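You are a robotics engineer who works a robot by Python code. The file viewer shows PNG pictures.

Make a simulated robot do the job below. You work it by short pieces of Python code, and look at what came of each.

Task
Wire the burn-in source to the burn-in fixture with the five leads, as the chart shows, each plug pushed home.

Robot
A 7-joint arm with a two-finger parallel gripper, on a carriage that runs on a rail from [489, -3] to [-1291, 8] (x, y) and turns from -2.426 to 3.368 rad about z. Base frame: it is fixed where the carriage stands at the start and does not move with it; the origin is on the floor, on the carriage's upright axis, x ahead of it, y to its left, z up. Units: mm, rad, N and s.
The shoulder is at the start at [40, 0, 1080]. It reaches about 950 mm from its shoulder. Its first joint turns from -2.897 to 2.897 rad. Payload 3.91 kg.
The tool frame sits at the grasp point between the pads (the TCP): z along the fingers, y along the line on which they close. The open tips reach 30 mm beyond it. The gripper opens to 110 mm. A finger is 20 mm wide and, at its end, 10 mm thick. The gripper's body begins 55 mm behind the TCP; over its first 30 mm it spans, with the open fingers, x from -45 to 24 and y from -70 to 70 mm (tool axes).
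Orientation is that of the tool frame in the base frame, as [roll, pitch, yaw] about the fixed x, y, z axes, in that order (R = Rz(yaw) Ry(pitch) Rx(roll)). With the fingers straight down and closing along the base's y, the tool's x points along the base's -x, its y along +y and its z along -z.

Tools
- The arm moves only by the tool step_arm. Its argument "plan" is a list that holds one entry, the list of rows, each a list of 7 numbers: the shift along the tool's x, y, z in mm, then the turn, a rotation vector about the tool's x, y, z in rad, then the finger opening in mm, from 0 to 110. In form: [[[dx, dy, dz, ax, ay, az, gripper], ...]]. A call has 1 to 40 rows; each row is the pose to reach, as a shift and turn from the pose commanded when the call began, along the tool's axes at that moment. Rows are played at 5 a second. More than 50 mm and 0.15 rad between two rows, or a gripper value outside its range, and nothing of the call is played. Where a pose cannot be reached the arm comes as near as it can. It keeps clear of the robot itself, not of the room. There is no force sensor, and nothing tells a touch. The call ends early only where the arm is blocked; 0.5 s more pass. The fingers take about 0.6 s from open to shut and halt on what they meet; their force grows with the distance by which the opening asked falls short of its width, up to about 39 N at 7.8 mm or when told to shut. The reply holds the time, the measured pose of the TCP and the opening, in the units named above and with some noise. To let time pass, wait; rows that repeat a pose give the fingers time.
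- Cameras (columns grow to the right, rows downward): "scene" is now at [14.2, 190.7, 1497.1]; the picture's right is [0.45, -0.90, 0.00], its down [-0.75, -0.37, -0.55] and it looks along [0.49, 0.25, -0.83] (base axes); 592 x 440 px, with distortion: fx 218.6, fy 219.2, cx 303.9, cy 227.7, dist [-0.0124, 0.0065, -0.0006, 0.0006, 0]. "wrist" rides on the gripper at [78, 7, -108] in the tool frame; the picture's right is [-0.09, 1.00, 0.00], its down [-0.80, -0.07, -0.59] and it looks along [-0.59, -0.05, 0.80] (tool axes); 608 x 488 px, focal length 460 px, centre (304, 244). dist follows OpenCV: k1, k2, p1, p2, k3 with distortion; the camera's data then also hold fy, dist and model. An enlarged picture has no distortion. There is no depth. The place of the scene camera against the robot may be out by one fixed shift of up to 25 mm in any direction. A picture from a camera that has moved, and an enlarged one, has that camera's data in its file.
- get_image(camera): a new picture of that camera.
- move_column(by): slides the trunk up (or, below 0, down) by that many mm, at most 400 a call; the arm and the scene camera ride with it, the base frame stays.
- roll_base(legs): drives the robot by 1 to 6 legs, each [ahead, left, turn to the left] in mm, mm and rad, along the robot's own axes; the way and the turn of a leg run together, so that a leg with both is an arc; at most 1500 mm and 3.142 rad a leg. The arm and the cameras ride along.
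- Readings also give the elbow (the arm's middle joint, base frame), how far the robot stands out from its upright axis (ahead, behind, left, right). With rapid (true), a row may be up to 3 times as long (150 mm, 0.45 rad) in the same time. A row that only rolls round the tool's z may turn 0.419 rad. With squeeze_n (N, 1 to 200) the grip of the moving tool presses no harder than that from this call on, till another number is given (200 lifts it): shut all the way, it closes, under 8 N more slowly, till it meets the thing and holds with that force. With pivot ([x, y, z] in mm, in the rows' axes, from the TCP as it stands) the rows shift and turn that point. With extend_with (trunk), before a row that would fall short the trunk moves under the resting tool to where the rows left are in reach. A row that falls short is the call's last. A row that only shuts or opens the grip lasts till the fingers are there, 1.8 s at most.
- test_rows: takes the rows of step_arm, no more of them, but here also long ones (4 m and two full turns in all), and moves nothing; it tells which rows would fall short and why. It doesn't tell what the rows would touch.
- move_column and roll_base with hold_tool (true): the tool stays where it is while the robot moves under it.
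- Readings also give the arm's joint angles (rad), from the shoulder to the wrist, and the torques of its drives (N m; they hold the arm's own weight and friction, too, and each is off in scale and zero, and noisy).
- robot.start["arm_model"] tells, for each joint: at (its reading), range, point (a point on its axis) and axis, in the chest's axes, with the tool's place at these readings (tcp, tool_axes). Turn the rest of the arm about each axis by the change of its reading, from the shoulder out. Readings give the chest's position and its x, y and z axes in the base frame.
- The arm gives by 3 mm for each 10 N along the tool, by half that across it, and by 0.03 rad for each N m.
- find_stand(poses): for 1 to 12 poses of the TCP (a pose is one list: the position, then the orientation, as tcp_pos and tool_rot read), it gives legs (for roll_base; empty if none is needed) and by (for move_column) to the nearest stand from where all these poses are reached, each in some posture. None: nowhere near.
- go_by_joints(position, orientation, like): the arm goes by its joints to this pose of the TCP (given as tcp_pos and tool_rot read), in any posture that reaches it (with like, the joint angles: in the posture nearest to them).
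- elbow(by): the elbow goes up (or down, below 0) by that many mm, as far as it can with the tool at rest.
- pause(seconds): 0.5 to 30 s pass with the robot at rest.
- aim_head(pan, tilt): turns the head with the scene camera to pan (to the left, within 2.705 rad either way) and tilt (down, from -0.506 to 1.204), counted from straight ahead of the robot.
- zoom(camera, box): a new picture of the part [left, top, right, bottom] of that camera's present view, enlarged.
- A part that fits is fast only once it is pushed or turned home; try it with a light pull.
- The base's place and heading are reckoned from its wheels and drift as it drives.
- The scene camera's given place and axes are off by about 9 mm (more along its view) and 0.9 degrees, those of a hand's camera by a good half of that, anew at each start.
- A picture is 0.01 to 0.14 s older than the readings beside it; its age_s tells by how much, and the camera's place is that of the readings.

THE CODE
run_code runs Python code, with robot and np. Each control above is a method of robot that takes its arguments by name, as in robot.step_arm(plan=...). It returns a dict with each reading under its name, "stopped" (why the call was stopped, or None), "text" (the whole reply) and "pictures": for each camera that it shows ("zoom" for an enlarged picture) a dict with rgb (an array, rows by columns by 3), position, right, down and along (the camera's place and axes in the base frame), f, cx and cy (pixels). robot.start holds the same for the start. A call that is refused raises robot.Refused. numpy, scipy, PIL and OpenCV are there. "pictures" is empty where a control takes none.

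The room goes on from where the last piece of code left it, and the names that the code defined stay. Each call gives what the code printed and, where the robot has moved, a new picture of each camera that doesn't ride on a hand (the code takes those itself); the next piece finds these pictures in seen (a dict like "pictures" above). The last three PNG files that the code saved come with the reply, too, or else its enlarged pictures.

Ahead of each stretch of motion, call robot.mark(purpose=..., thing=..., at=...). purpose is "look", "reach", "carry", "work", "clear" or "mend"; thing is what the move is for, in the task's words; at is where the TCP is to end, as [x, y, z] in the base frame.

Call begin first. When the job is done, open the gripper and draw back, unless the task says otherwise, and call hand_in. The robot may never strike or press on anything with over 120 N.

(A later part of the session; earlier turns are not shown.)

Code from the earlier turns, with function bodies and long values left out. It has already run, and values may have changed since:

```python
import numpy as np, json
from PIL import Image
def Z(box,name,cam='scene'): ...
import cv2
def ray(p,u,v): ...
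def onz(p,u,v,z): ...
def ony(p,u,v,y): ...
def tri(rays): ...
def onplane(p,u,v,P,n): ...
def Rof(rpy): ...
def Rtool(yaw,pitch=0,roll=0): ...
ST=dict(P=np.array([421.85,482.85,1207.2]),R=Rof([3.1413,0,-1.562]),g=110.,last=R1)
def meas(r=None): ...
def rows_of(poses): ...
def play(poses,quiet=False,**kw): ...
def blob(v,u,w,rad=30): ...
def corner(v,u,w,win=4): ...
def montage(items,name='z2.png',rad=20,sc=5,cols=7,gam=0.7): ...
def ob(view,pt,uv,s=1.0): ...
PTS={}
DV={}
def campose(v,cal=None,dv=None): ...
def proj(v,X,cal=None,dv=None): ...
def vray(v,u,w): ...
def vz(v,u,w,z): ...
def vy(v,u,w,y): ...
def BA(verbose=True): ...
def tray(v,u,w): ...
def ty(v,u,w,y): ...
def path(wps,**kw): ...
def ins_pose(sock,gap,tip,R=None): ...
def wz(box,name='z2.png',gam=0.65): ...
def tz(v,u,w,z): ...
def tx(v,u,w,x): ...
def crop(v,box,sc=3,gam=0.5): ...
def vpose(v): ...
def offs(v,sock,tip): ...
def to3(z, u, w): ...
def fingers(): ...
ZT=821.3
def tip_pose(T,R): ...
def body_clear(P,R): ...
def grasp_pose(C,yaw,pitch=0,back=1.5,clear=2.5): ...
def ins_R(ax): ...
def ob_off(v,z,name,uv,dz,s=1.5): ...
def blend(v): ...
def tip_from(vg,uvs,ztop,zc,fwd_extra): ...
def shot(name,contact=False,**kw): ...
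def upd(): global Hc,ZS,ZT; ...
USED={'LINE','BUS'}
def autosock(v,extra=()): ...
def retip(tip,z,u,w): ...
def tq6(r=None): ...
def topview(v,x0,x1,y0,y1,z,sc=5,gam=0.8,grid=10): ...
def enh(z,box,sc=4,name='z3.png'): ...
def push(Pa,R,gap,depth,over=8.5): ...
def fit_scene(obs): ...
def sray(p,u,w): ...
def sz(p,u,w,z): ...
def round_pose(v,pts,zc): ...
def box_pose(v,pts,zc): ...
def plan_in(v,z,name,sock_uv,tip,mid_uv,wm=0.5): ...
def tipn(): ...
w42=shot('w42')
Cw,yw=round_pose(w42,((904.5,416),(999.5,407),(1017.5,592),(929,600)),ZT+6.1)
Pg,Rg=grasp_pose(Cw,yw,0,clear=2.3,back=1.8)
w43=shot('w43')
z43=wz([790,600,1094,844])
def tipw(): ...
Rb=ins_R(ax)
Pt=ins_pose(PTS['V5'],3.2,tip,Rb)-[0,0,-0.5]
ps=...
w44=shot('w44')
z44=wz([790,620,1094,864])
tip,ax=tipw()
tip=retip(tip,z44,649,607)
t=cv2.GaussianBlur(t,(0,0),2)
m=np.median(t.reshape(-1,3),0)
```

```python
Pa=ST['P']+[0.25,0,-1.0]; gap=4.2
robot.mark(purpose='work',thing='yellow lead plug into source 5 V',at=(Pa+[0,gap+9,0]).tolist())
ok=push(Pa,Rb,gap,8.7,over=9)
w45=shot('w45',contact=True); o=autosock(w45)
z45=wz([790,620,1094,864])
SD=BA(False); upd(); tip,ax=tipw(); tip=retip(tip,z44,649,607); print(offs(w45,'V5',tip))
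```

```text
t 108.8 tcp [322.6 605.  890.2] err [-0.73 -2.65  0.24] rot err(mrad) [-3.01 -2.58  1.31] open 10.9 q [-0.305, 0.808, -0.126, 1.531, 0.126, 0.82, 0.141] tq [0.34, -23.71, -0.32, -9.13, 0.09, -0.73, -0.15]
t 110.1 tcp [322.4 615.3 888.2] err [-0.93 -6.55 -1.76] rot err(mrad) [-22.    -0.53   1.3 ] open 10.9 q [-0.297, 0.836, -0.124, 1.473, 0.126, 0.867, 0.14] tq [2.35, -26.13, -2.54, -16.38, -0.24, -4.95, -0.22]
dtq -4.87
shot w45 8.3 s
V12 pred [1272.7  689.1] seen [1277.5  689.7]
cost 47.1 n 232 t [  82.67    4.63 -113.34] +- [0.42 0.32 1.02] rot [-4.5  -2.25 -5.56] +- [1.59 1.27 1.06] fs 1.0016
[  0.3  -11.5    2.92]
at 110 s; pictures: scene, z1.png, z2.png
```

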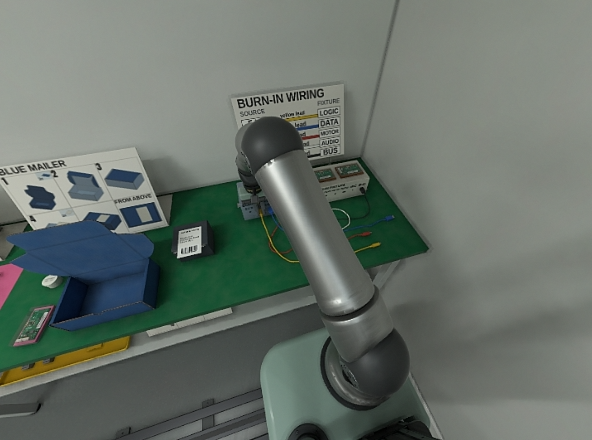

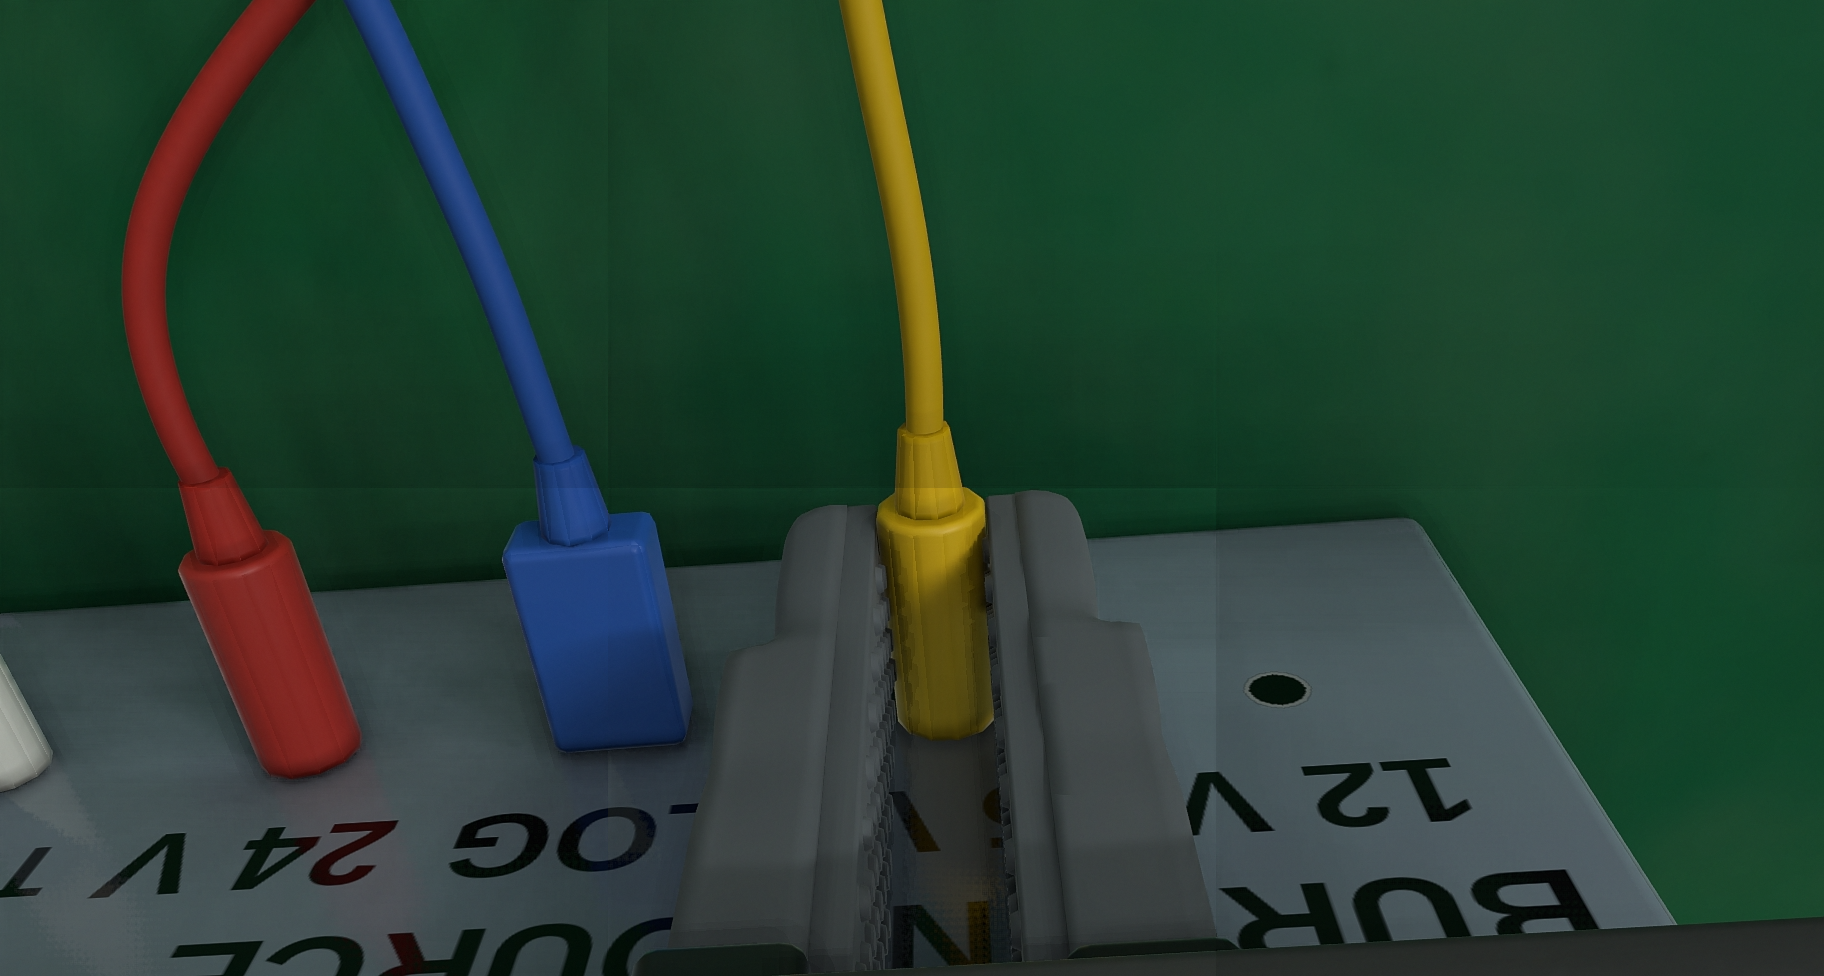

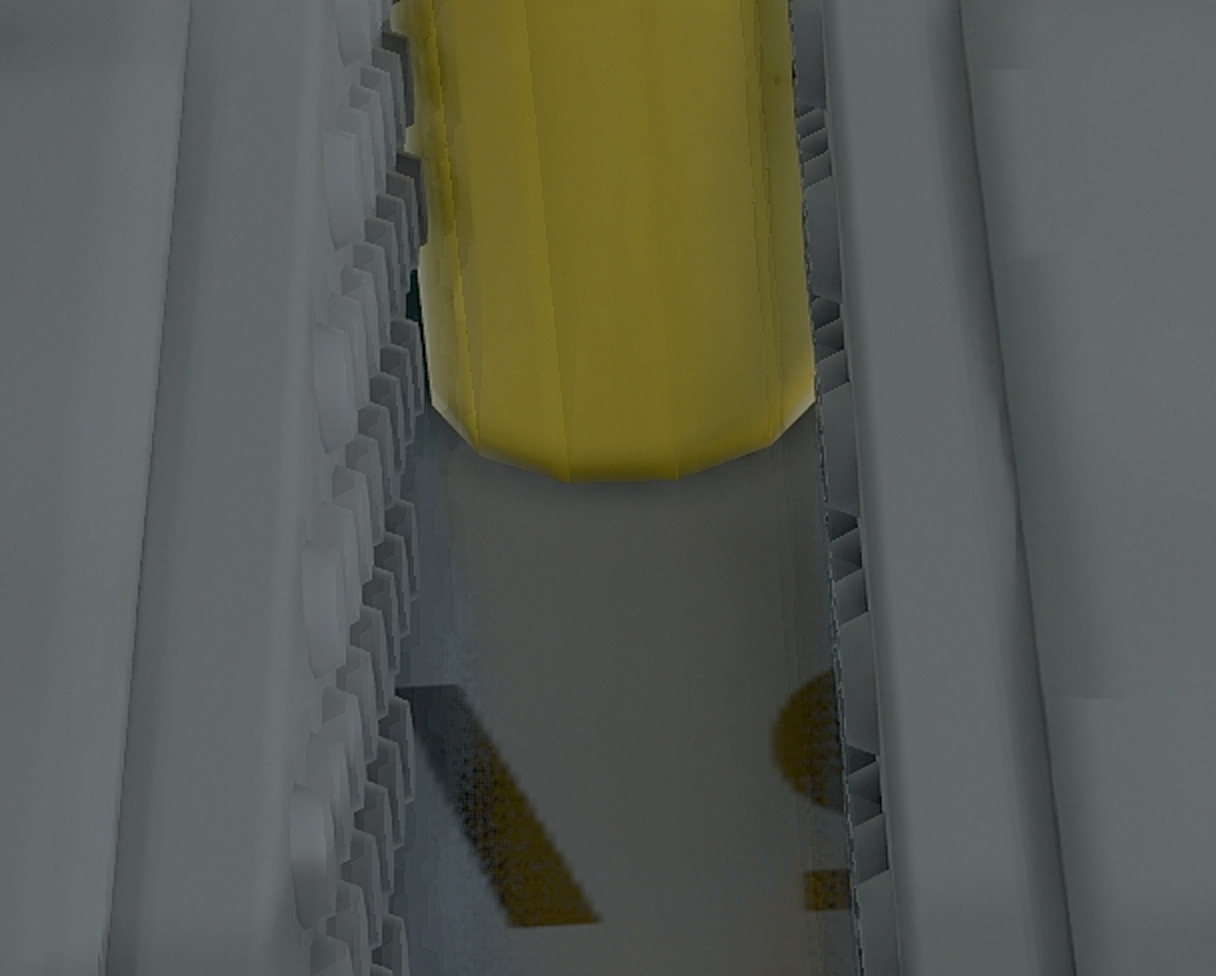

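```python
robot.mark(purpose='work',thing='light pull on yellow lead plug in 5 V',at=(Pa+[0,12.3,0]).tolist())
r=play([(Pa+[0,s,0],Rb,0) for s in (23.3,23.3,18.5,14.3,12.3)])
w46=shot('w46',contact=True,save=None); o=autosock(w46)
z46=wz([790,620,1094,864])
SD=BA(False); upd(); tip,ax=tipw(); tip=retip(tip,z44,649,607); print(offs(w45,'V5',tip),offs(w46,'V5',tip))
s46=Z([300,165,420,265],'z3.png')
```

```text
t 111.3 tcp [322.9 615.2 888.9] err [-0.43  2.95 -1.06] rot err(mrad) [-1.    0.6  -0.72] open 10.9 q [-0.302, 0.822, -0.126, 1.501, 0.124, 0.833, 0.141] tq [-0.4, -25.12, 0.4, -7.27, 0.23, 0.67, -0.15]
shot w46 8.7 s
V12 pred [1276.2  680.8] seen [1277.4  690. ]
cost 49.4 n 234 t [  82.73    4.56 -113.32] +- [0.42 0.32 1.02] rot [-4.73 -2.35 -5.23] +- [1.58 1.27 1.05] fs 1.0015
[  0.3  -11.47   2.87] [  0.12 -11.05   2.07]
at 111 s; pictures: scene, z2.png, z3.png
```

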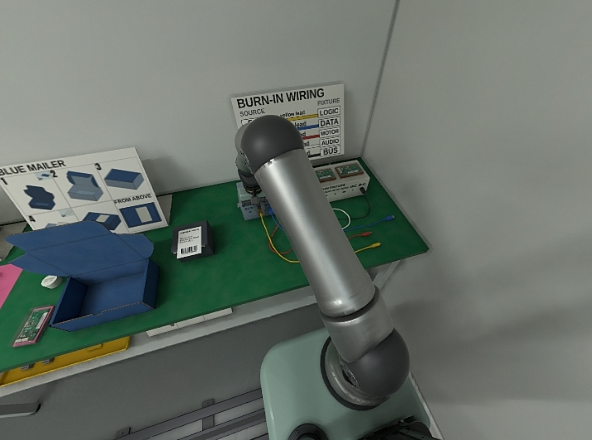

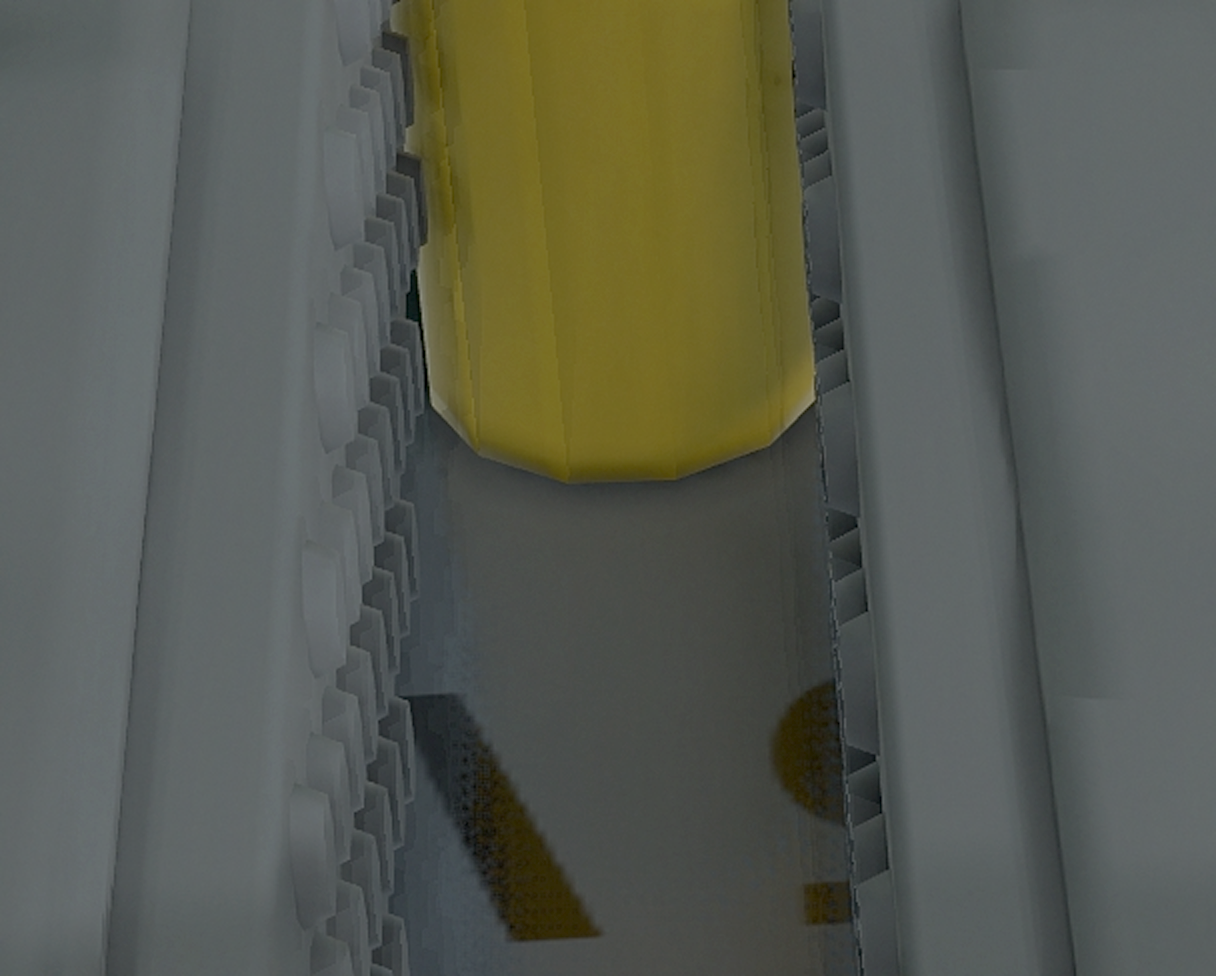

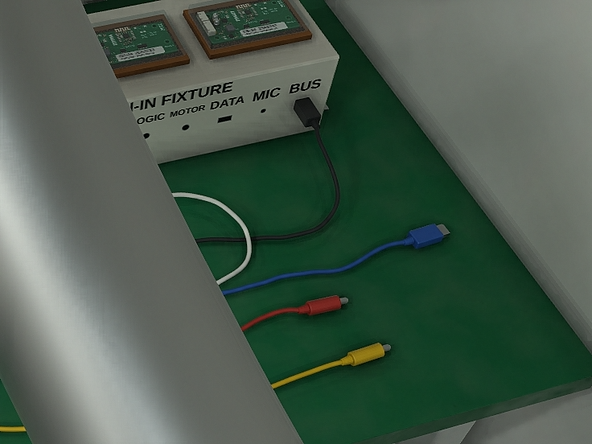

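```python
USED.add('V5')
print('yel R',sz(s46,349,359.5,ZT+6.1),sz(s46,383,349.5,ZT+6.1),'red R',sz(s46,306,308,ZT+6.1),sz(s46,341,302,ZT+6.1))
robot.mark(purpose='clear',thing='yellow lead plug in 5 V',at=(Pa+[0,5,35]).tolist())
r=play([(Pa+[0,14.1,0],Rb,23),(Pa+[0,14.1,0],Rb,23)],quiet=True)
Pg,Rg=grasp_pose([706.5,371],2.5,0,clear=2.3,back=1.8)
robot.mark(purpose='reach',thing='yellow lead, fixture-end plug',at=Pg.tolist())
ps=path([(Pa+[2,3,32],Rb,23),([450,525,950],Rtool(58),30),([650,402,920],Rtool(12),30),(Pg+[-2,1,28],Rg,30)],step=36)
print(len(ps),robot.test_rows(plan=[rows_of(ps+[(Pg,Rg,30)])])['text'])
r=play(ps)
w47=shot('w47')
s47=Z([215,175,385,300],'z3.png')
```

```text
yel R [691.02 370.88 826.39] [722.89 371.94 826.39] red R [679.64 429.13 826.39] [711.59 426.52 826.39]
16 every row is in reach
t 116.2 tcp [702.  370.7 878.8] err [-0.11 -1.   -1.29] rot err(mrad) [-1.63  0.93 -2.04] open 30.2 q [0.241, 0.572, -0.471, 2.162, 0.52, 0.518, 0.426] tq [0.13, -16.26, -2.46, -5.72, -0.14, -0.17, -0.07]
shot w47 7.6 s
at 116 s; pictures: scene, z1.png, z3.png
```

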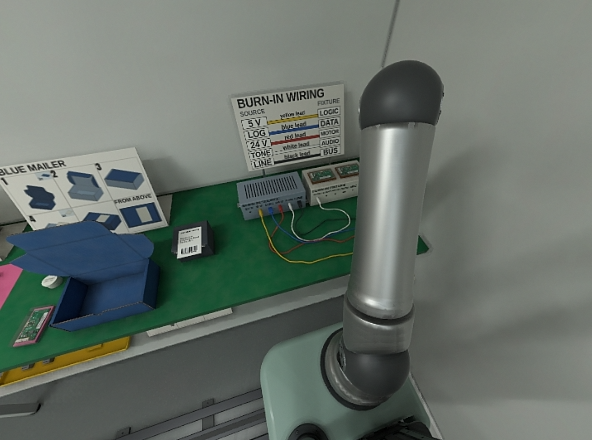

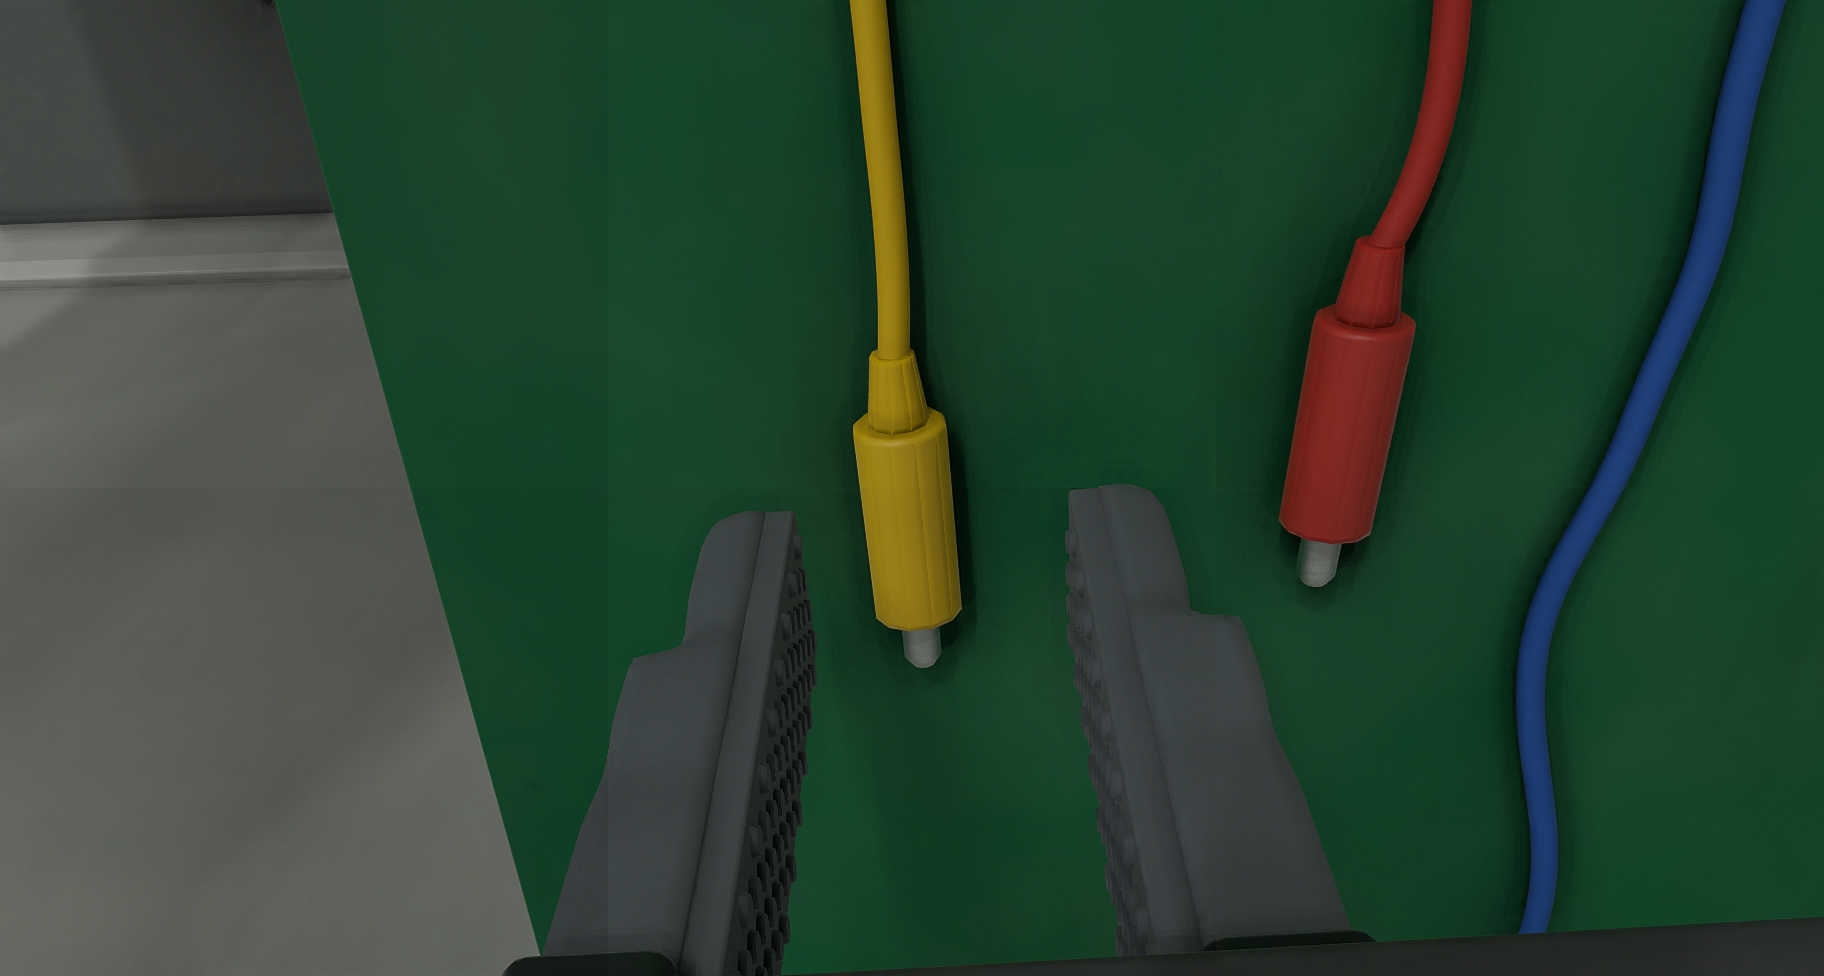

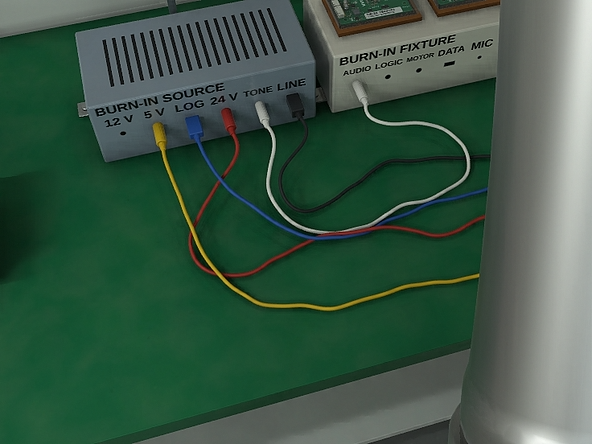

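```python
Cw,yw=round_pose(w47,((853,430),(946,423),(961.5,607),(876,615)),ZT+6.1)
Cr,yr=round_pose(w47,((1313,322),(1415,325),(1371,528),(1279,520)),ZT+6.1)
Pg,Rg=grasp_pose(Cw,yw,0,clear=2.3,back=1.8); print(Pg)
robot.mark(purpose='reach',thing='yellow lead, fixture-end plug',at=Pg.tolist())
r=play(path([(Pg+[0,0,10],Rg,30),(Pg,Rg,30)],step=15)+[(Pg,Rg,0)])
w48=shot('w48'); z48=wz([790,600,1094,844])
```

```text
centre [707.9  367.33 826.39] yaw 2.8 len 27.9 dia 12.0 12.1
centre [696.51 423.65 826.39] yaw -2.2 len 27.5 dia 12.5 12.6
[705.51 367.02 852.09]
t 117.9 tcp [704.3 367.2 852. ] err [-1.21  0.18 -0.09] rot err(mrad) [-0.68  1.97 -5.39] open 10.9 q [0.3, 0.63, -0.414, 2.162, 0.567, 0.457, 0.372] tq [0.35, -17.16, -2.33, -4.84, -0.05, -0.09, -0.11]
shot w48 7.0 s
at 118 s; pictures: scene, z1.png, z2.png
```

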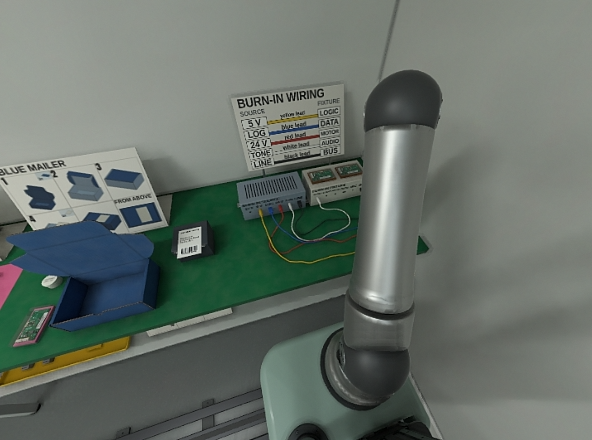

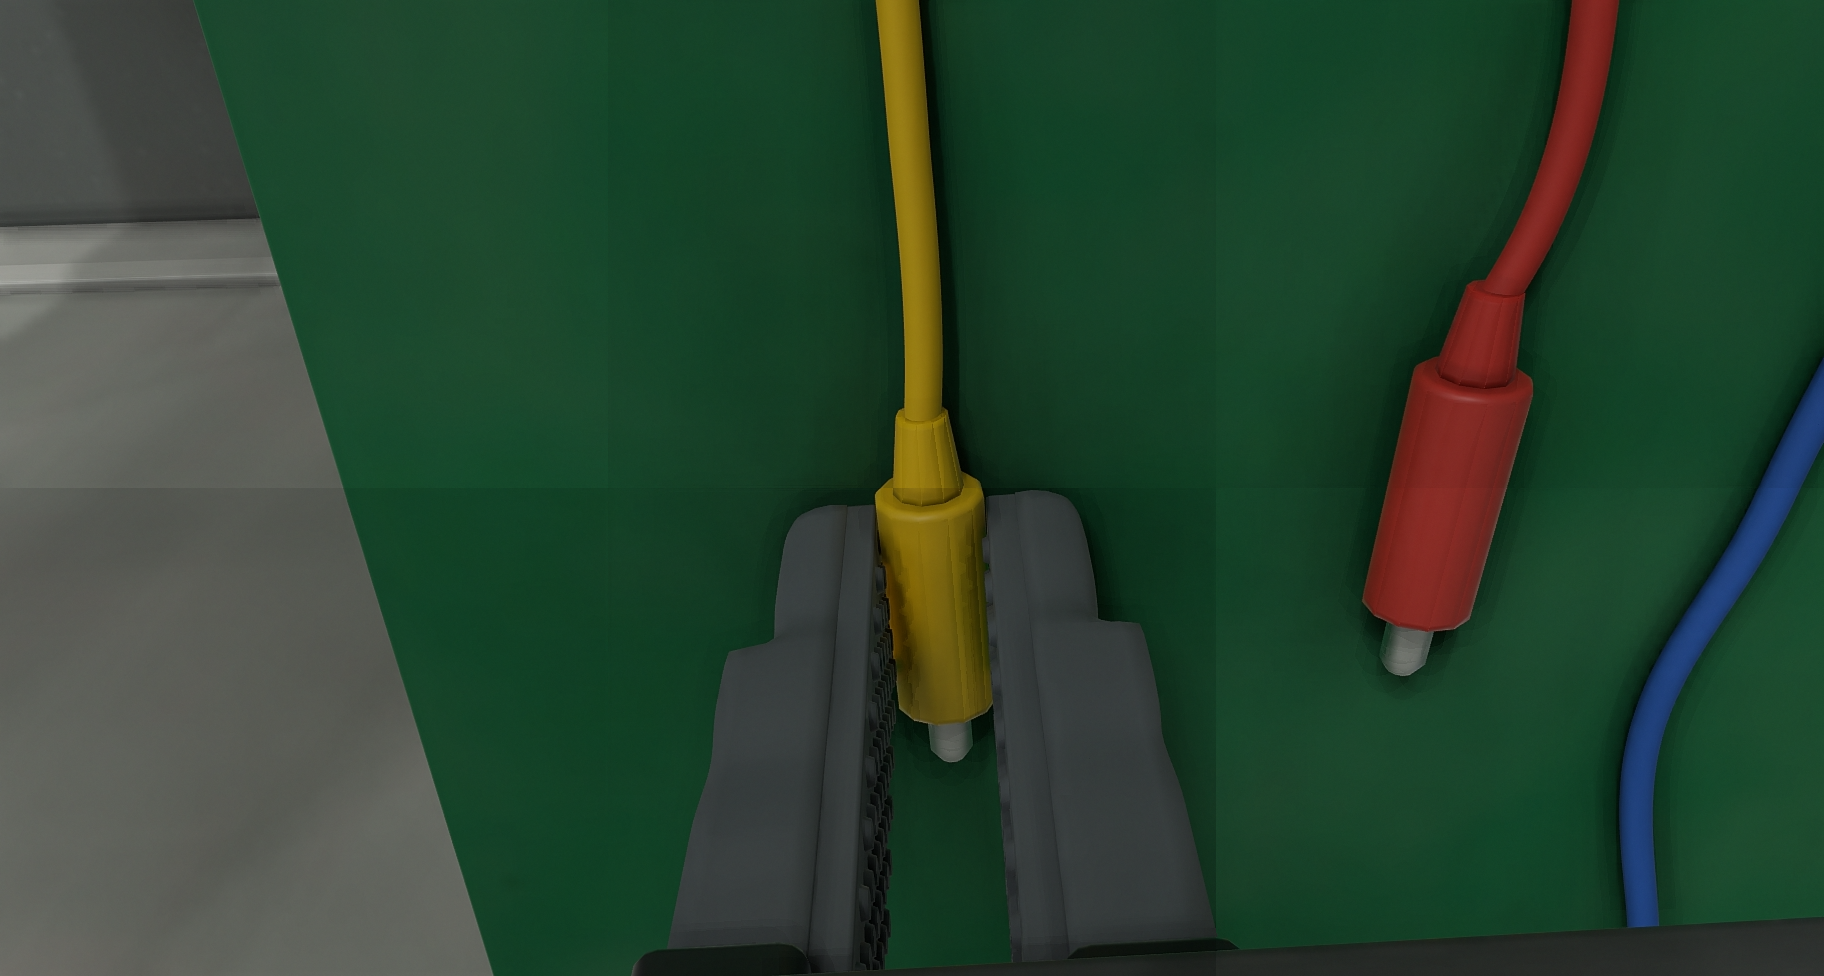

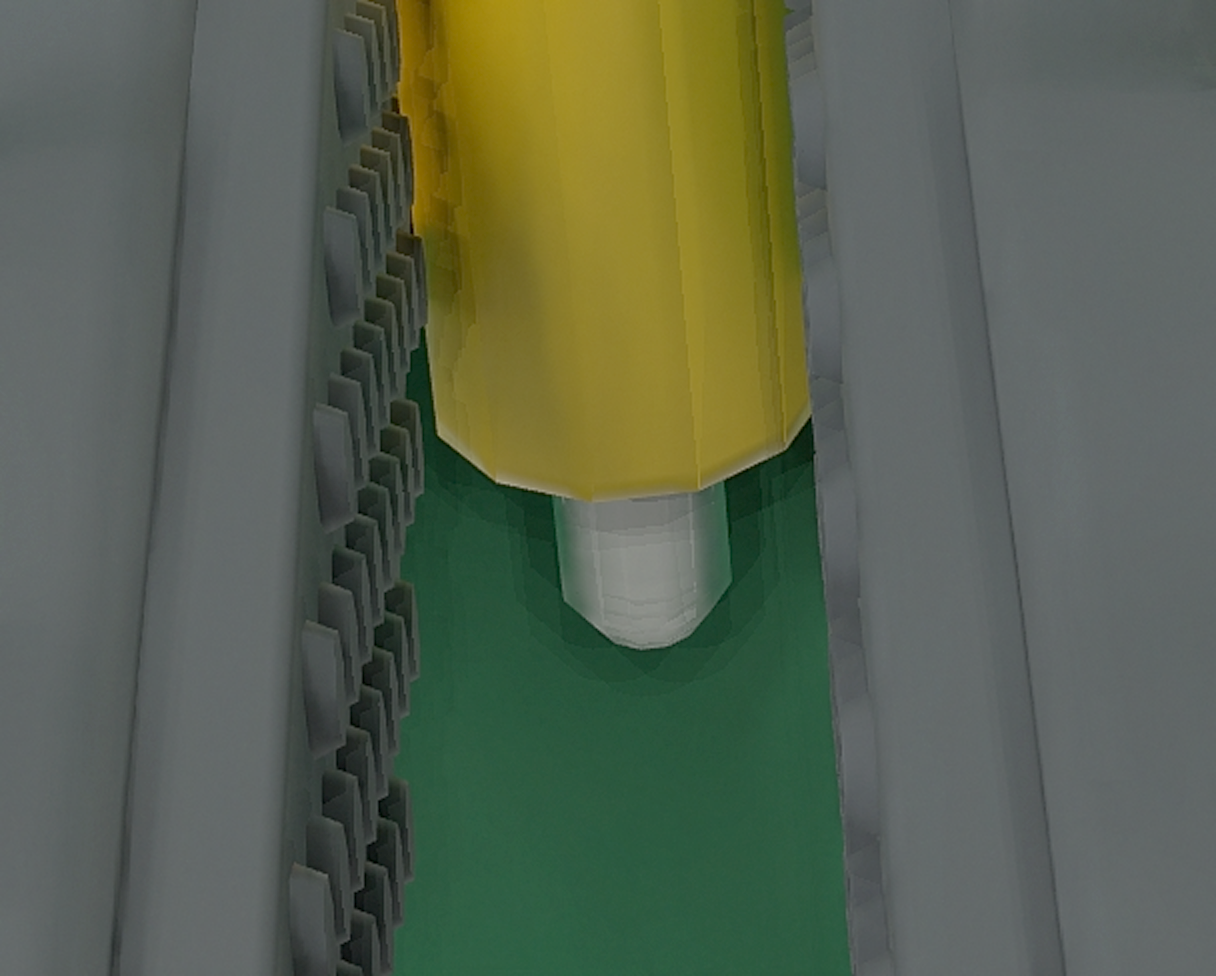

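```python
zc=ZT+6.1
print('yellow tip before/after',vz(w47,923,660,zc),vz(z48,647,617,zc),' red tip',vz(w47,1317,579,zc),vz(w48,1403,668,zc))
def tipw(): return tip_from(w48,[to3(z48,646,617)],ZT+6.5,ZT+6.5,0)
tip,ax=tipw(); Rb=ins_R(ax); print(tip,ax)
Pt=ins_pose(PTS['LOGIC'],2.8,tip,Rb)-[0.5,0,-0.5]; print(Pt)
robot.mark(purpose='carry',thing='yellow lead plug to fixture LOGIC',at=(Pt+[0,12,0]).tolist())
ps=path([(ST['P']+[-4,8,30],Rtool(8),0),([660,460,928],Rtool(50),0),([612,560,925],Rtool(85),0),(Pt+[1,-8,5],Rb,0),(Pt,Rb,0)],step=28)
print(len(ps),min(body_clear(P,R)[0] for P,R,g in ps),robot.test_rows(plan=[rows_of(ps)])['text'])
r=play(ps)
w49=shot('w49'); o=autosock(w49)
z49=wz([790,620,1094,864])
```

```text
yellow tip before/after [730.09 368.31 826.39] [729.13 367.98 826.39]  red tip [718.77 423.16 826.39] [718.02 422.6  826.39]
[-23.59  -0.16  24.92] [-1. -0. -0.]
[602.44 602.02 890.72]
16 29.6 every row is in reach
t 121.5 tcp [604.2 600.4 890.9] err [ 1.76 -1.62  0.18] rot err(mrad) [ 3.   -0.61 -1.71] open 10.9 q [0.166, 0.799, -0.143, 1.545, 0.143, 0.806, -0.354] tq [0.41, -23.46, -1.06, -7.69, -0.07, -0.12, -0.15]
shot w49 7.6 s
MOTOR pred [649.3 792.7] seen [649.9 790.4]
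DATA pred [348.2 811.7] seen [350.6 809.6]
at 121 s; pictures: scene, z1.png, z2.png
```

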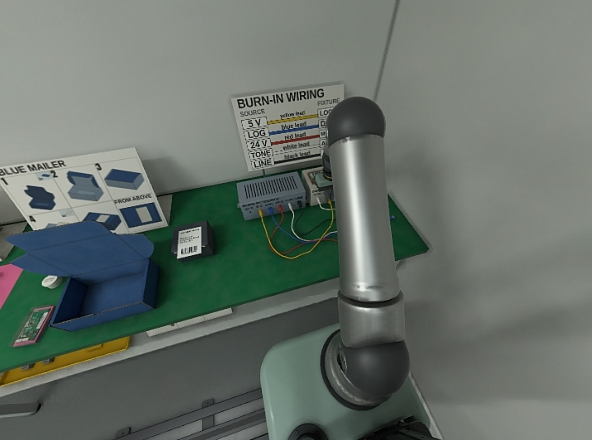

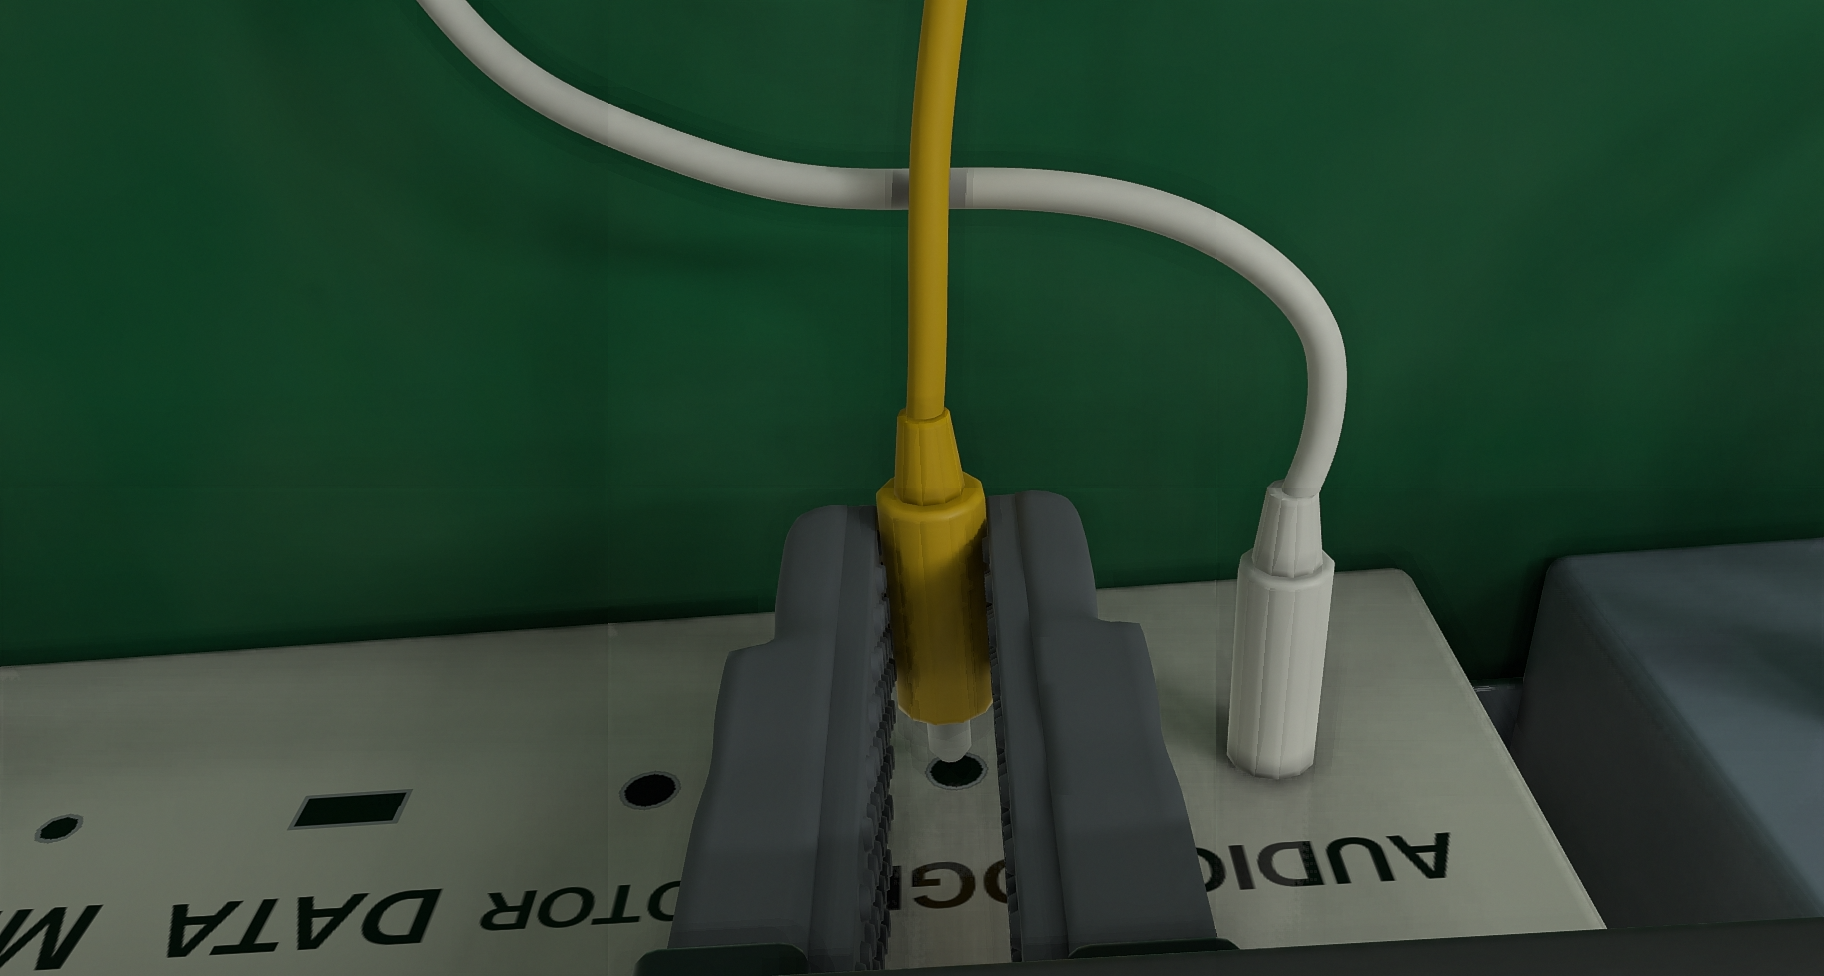

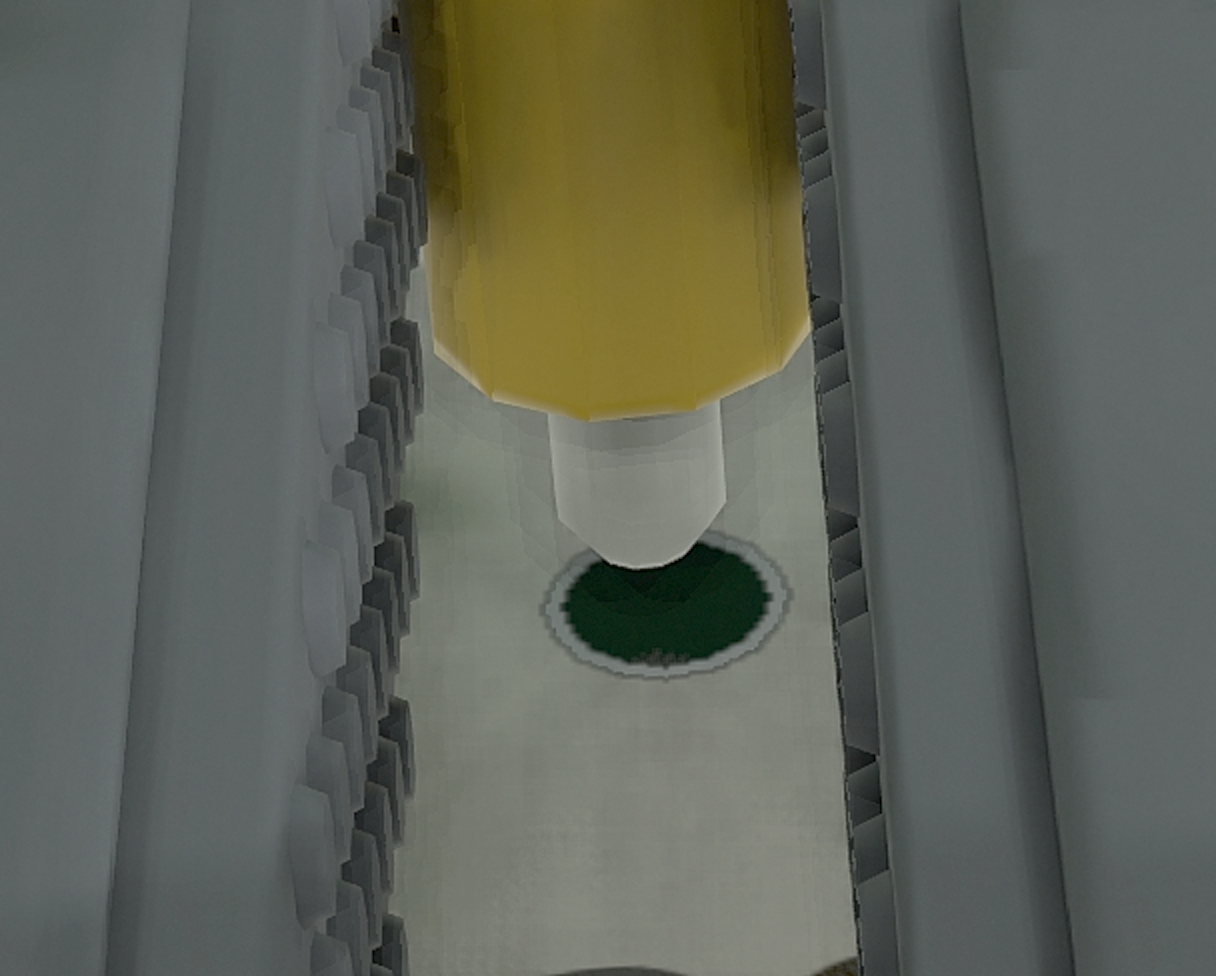

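```python
ob('w49','LOGIC',to3(z49,666,603)); ob('w49','MIC',blob(w49,59,828,50)); SD=BA(False); upd()
tip,ax=tipw(); tip=retip(tip,z49,640,537)
Pa,gap=plan_in(w49,z49,'LOGIC',None,tip,(651,610.5))
robot.mark(purpose='work',thing='yellow lead plug into fixture LOGIC',at=(Pa+[0,gap+9,0]).tolist())
ok=push(Pa,Rb,gap,8.8,over=9.5)
w50=shot('w50',contact=True); o=autosock(w50)
z50=wz([790,620,1094,864])
SD=BA(False); upd(); tip,ax=tipw(); tip=retip(tip,z49,640,537); print(offs(w50,'LOGIC',tip))
```

```text
cost 51.3 n 242 t [  82.83    4.59 -113.18] +- [0.41 0.32 0.96] rot [-4.82 -2.55 -5.23] +- [1.58 1.24 1.01] fs 1.0018
fit [-0.64  3.56 -1.04] mirror [-0.54  0.   -0.31] -> dz -0.83 gap 3.39
t 122.6 tcp [603.6 607.6 889. ] err [ 1.75 -1.31 -0.89] rot err(mrad) [-2.01 -2.58 -3.71] open 10.9 q [0.162, 0.817, -0.145, 1.515, 0.141, 0.824, -0.344] tq [-0.23, -22.45, 0.38, -9.51, 0.32, -1.25, -0.17]
t 123.8 tcp [603.4 613.8 891.3] err [ 1.55 -9.91  1.41] rot err(mrad) [-22.99   1.72  -3.73] open 10.9 q [0.161, 0.846, -0.147, 1.456, 0.136, 0.874, -0.335] tq [-1.96, -25.26, 1.36, -17.16, 0.97, -5.69, -0.08]
dtq -5.57
shot w50 7.6 s
MOTOR pred [630.4 718.7] seen [624.7 717.5]
DATA pred [318.4 740.4] seen [311.2 739.1]
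cost 52.7 n 246 t [  82.76    4.59 -113.32] +- [0.41 0.32 0.91] rot [-4.8  -2.66 -5.11] +- [1.58 1.23 0.98] fs 1.0015
[-0.05 -8.73 -0.35]
at 124 s; pictures: scene, z1.png, z2.png
```

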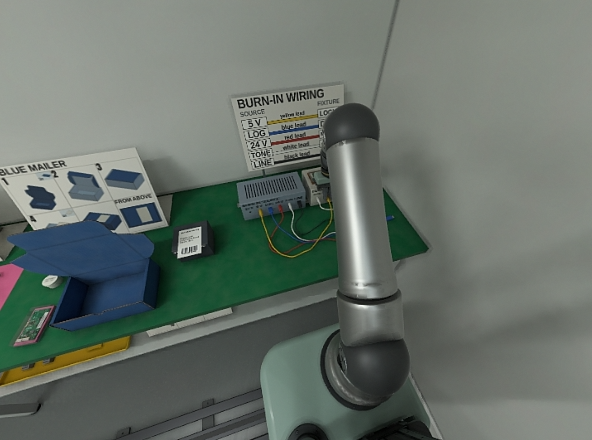

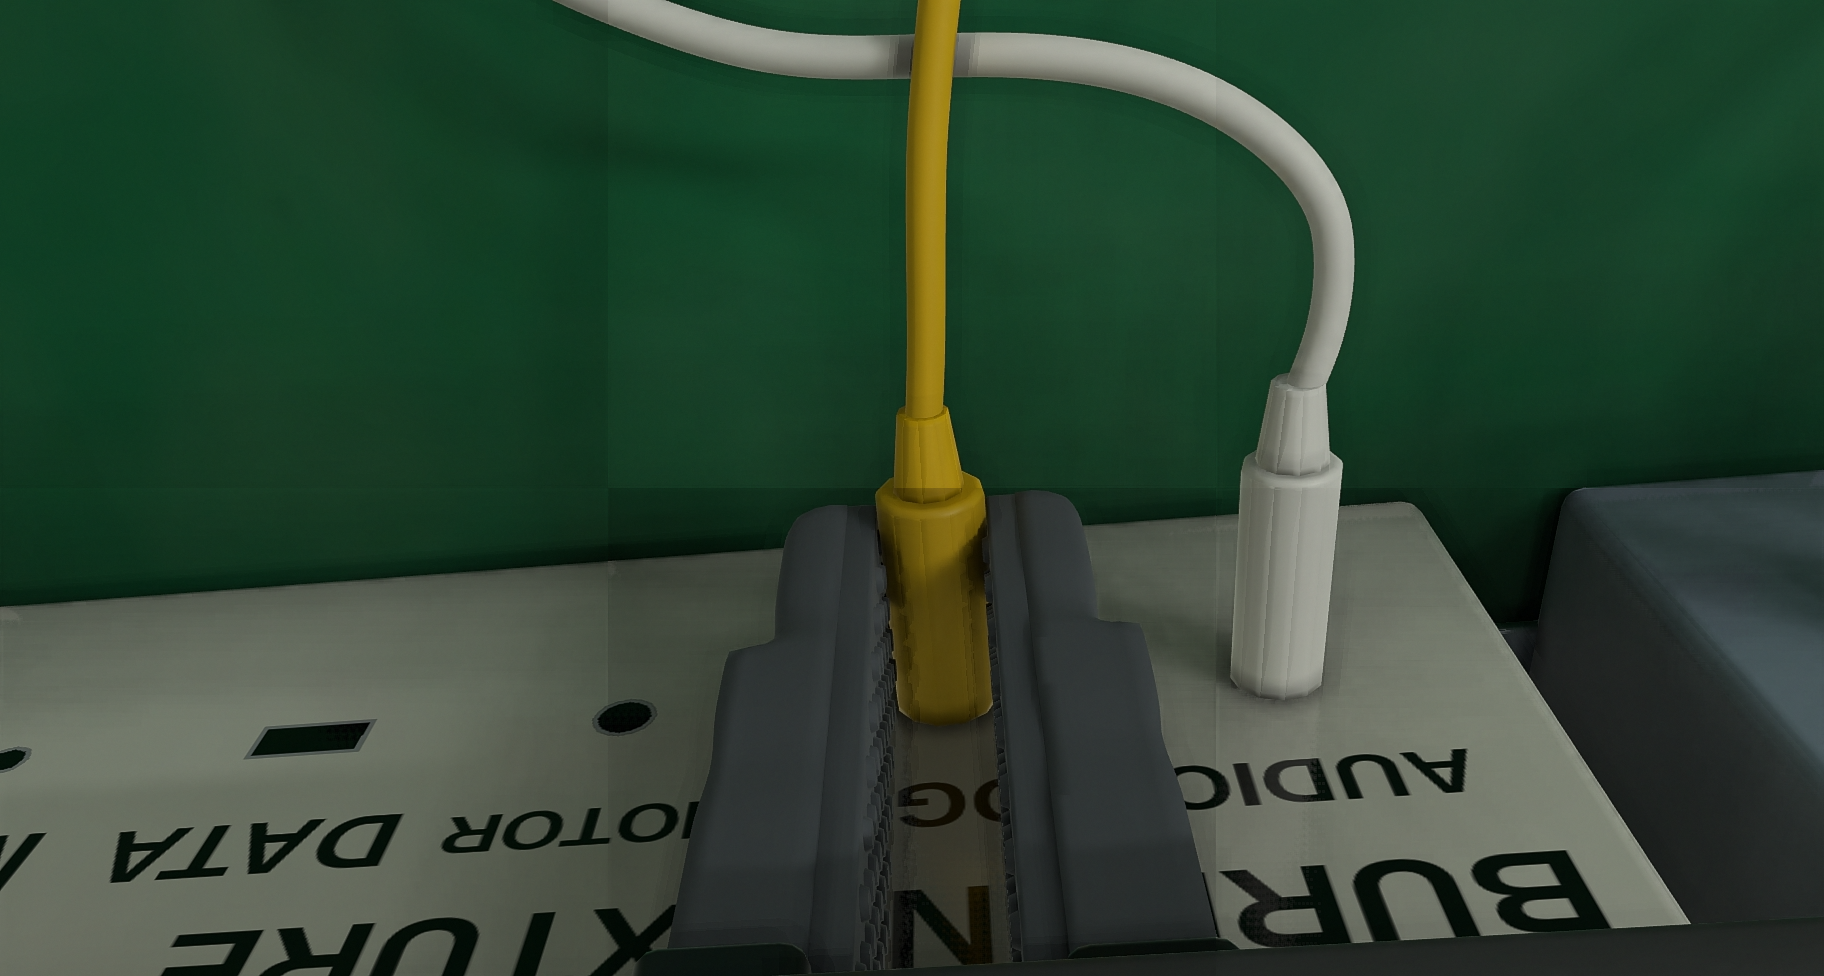

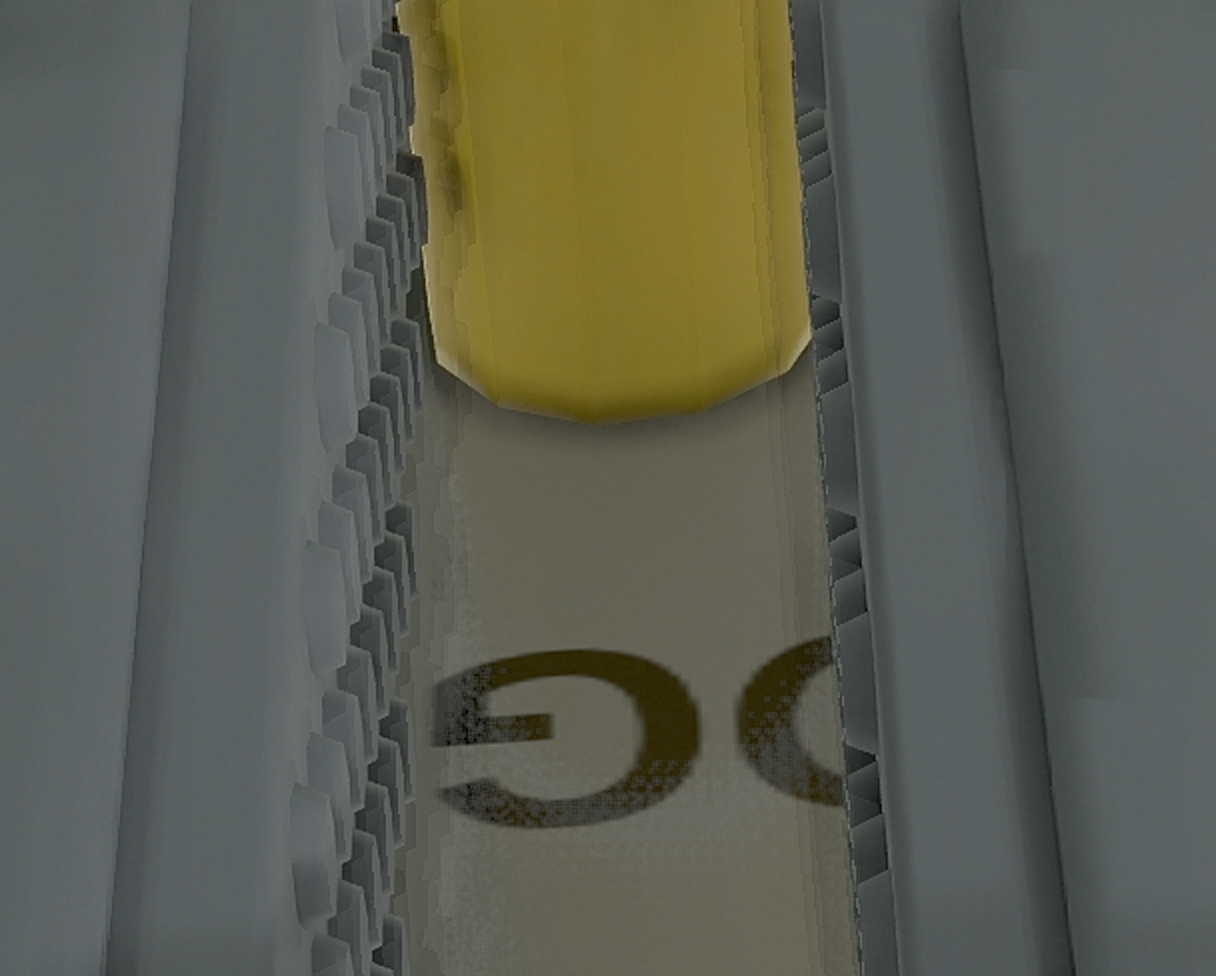

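```python
robot.mark(purpose='work',thing='light pull on yellow lead plug in LOGIC',at=(Pa+[0,10.7,0]).tolist())
r=play([(Pa+[0,s,0],Rb,0) for s in (17,12.7,10.7)])
w51=shot('w51',contact=True,save=None); o=autosock(w51)
z51=wz([790,620,1094,864])
SD=BA(False); upd(); tip,ax=tipw(); tip=retip(tip,z49,640,537); print(offs(w50,'LOGIC',tip),offs(w51,'LOGIC',tip))
```

```text
t 124.7 tcp [601.9 613.5 889.2] err [ 0.05  0.78 -0.69] rot err(mrad) [ 1.97 -4.61 -5.71] open 10.9 q [0.162, 0.827, -0.145, 1.492, 0.14, 0.831, -0.339] tq [-1.34, -23.87, 0.29, -6.77, 0.26, 0.61, -0.15]
shot w51 7.4 s
MOTOR pred [617.  724.4] seen [624.8 718. ]
DATA pred [303.7 745.4] seen [311.7 739. ]
cost 55.5 n 250 t [  82.77    4.57 -113.63] +- [0.41 0.32 0.89] rot [-4.72 -2.73 -4.88] +- [1.58 1.22 0.97] fs 1.0017
[-0.06 -8.76 -0.31] [-0.26 -9.18  0.38]
at 125 s; pictures: scene, z2.png
```

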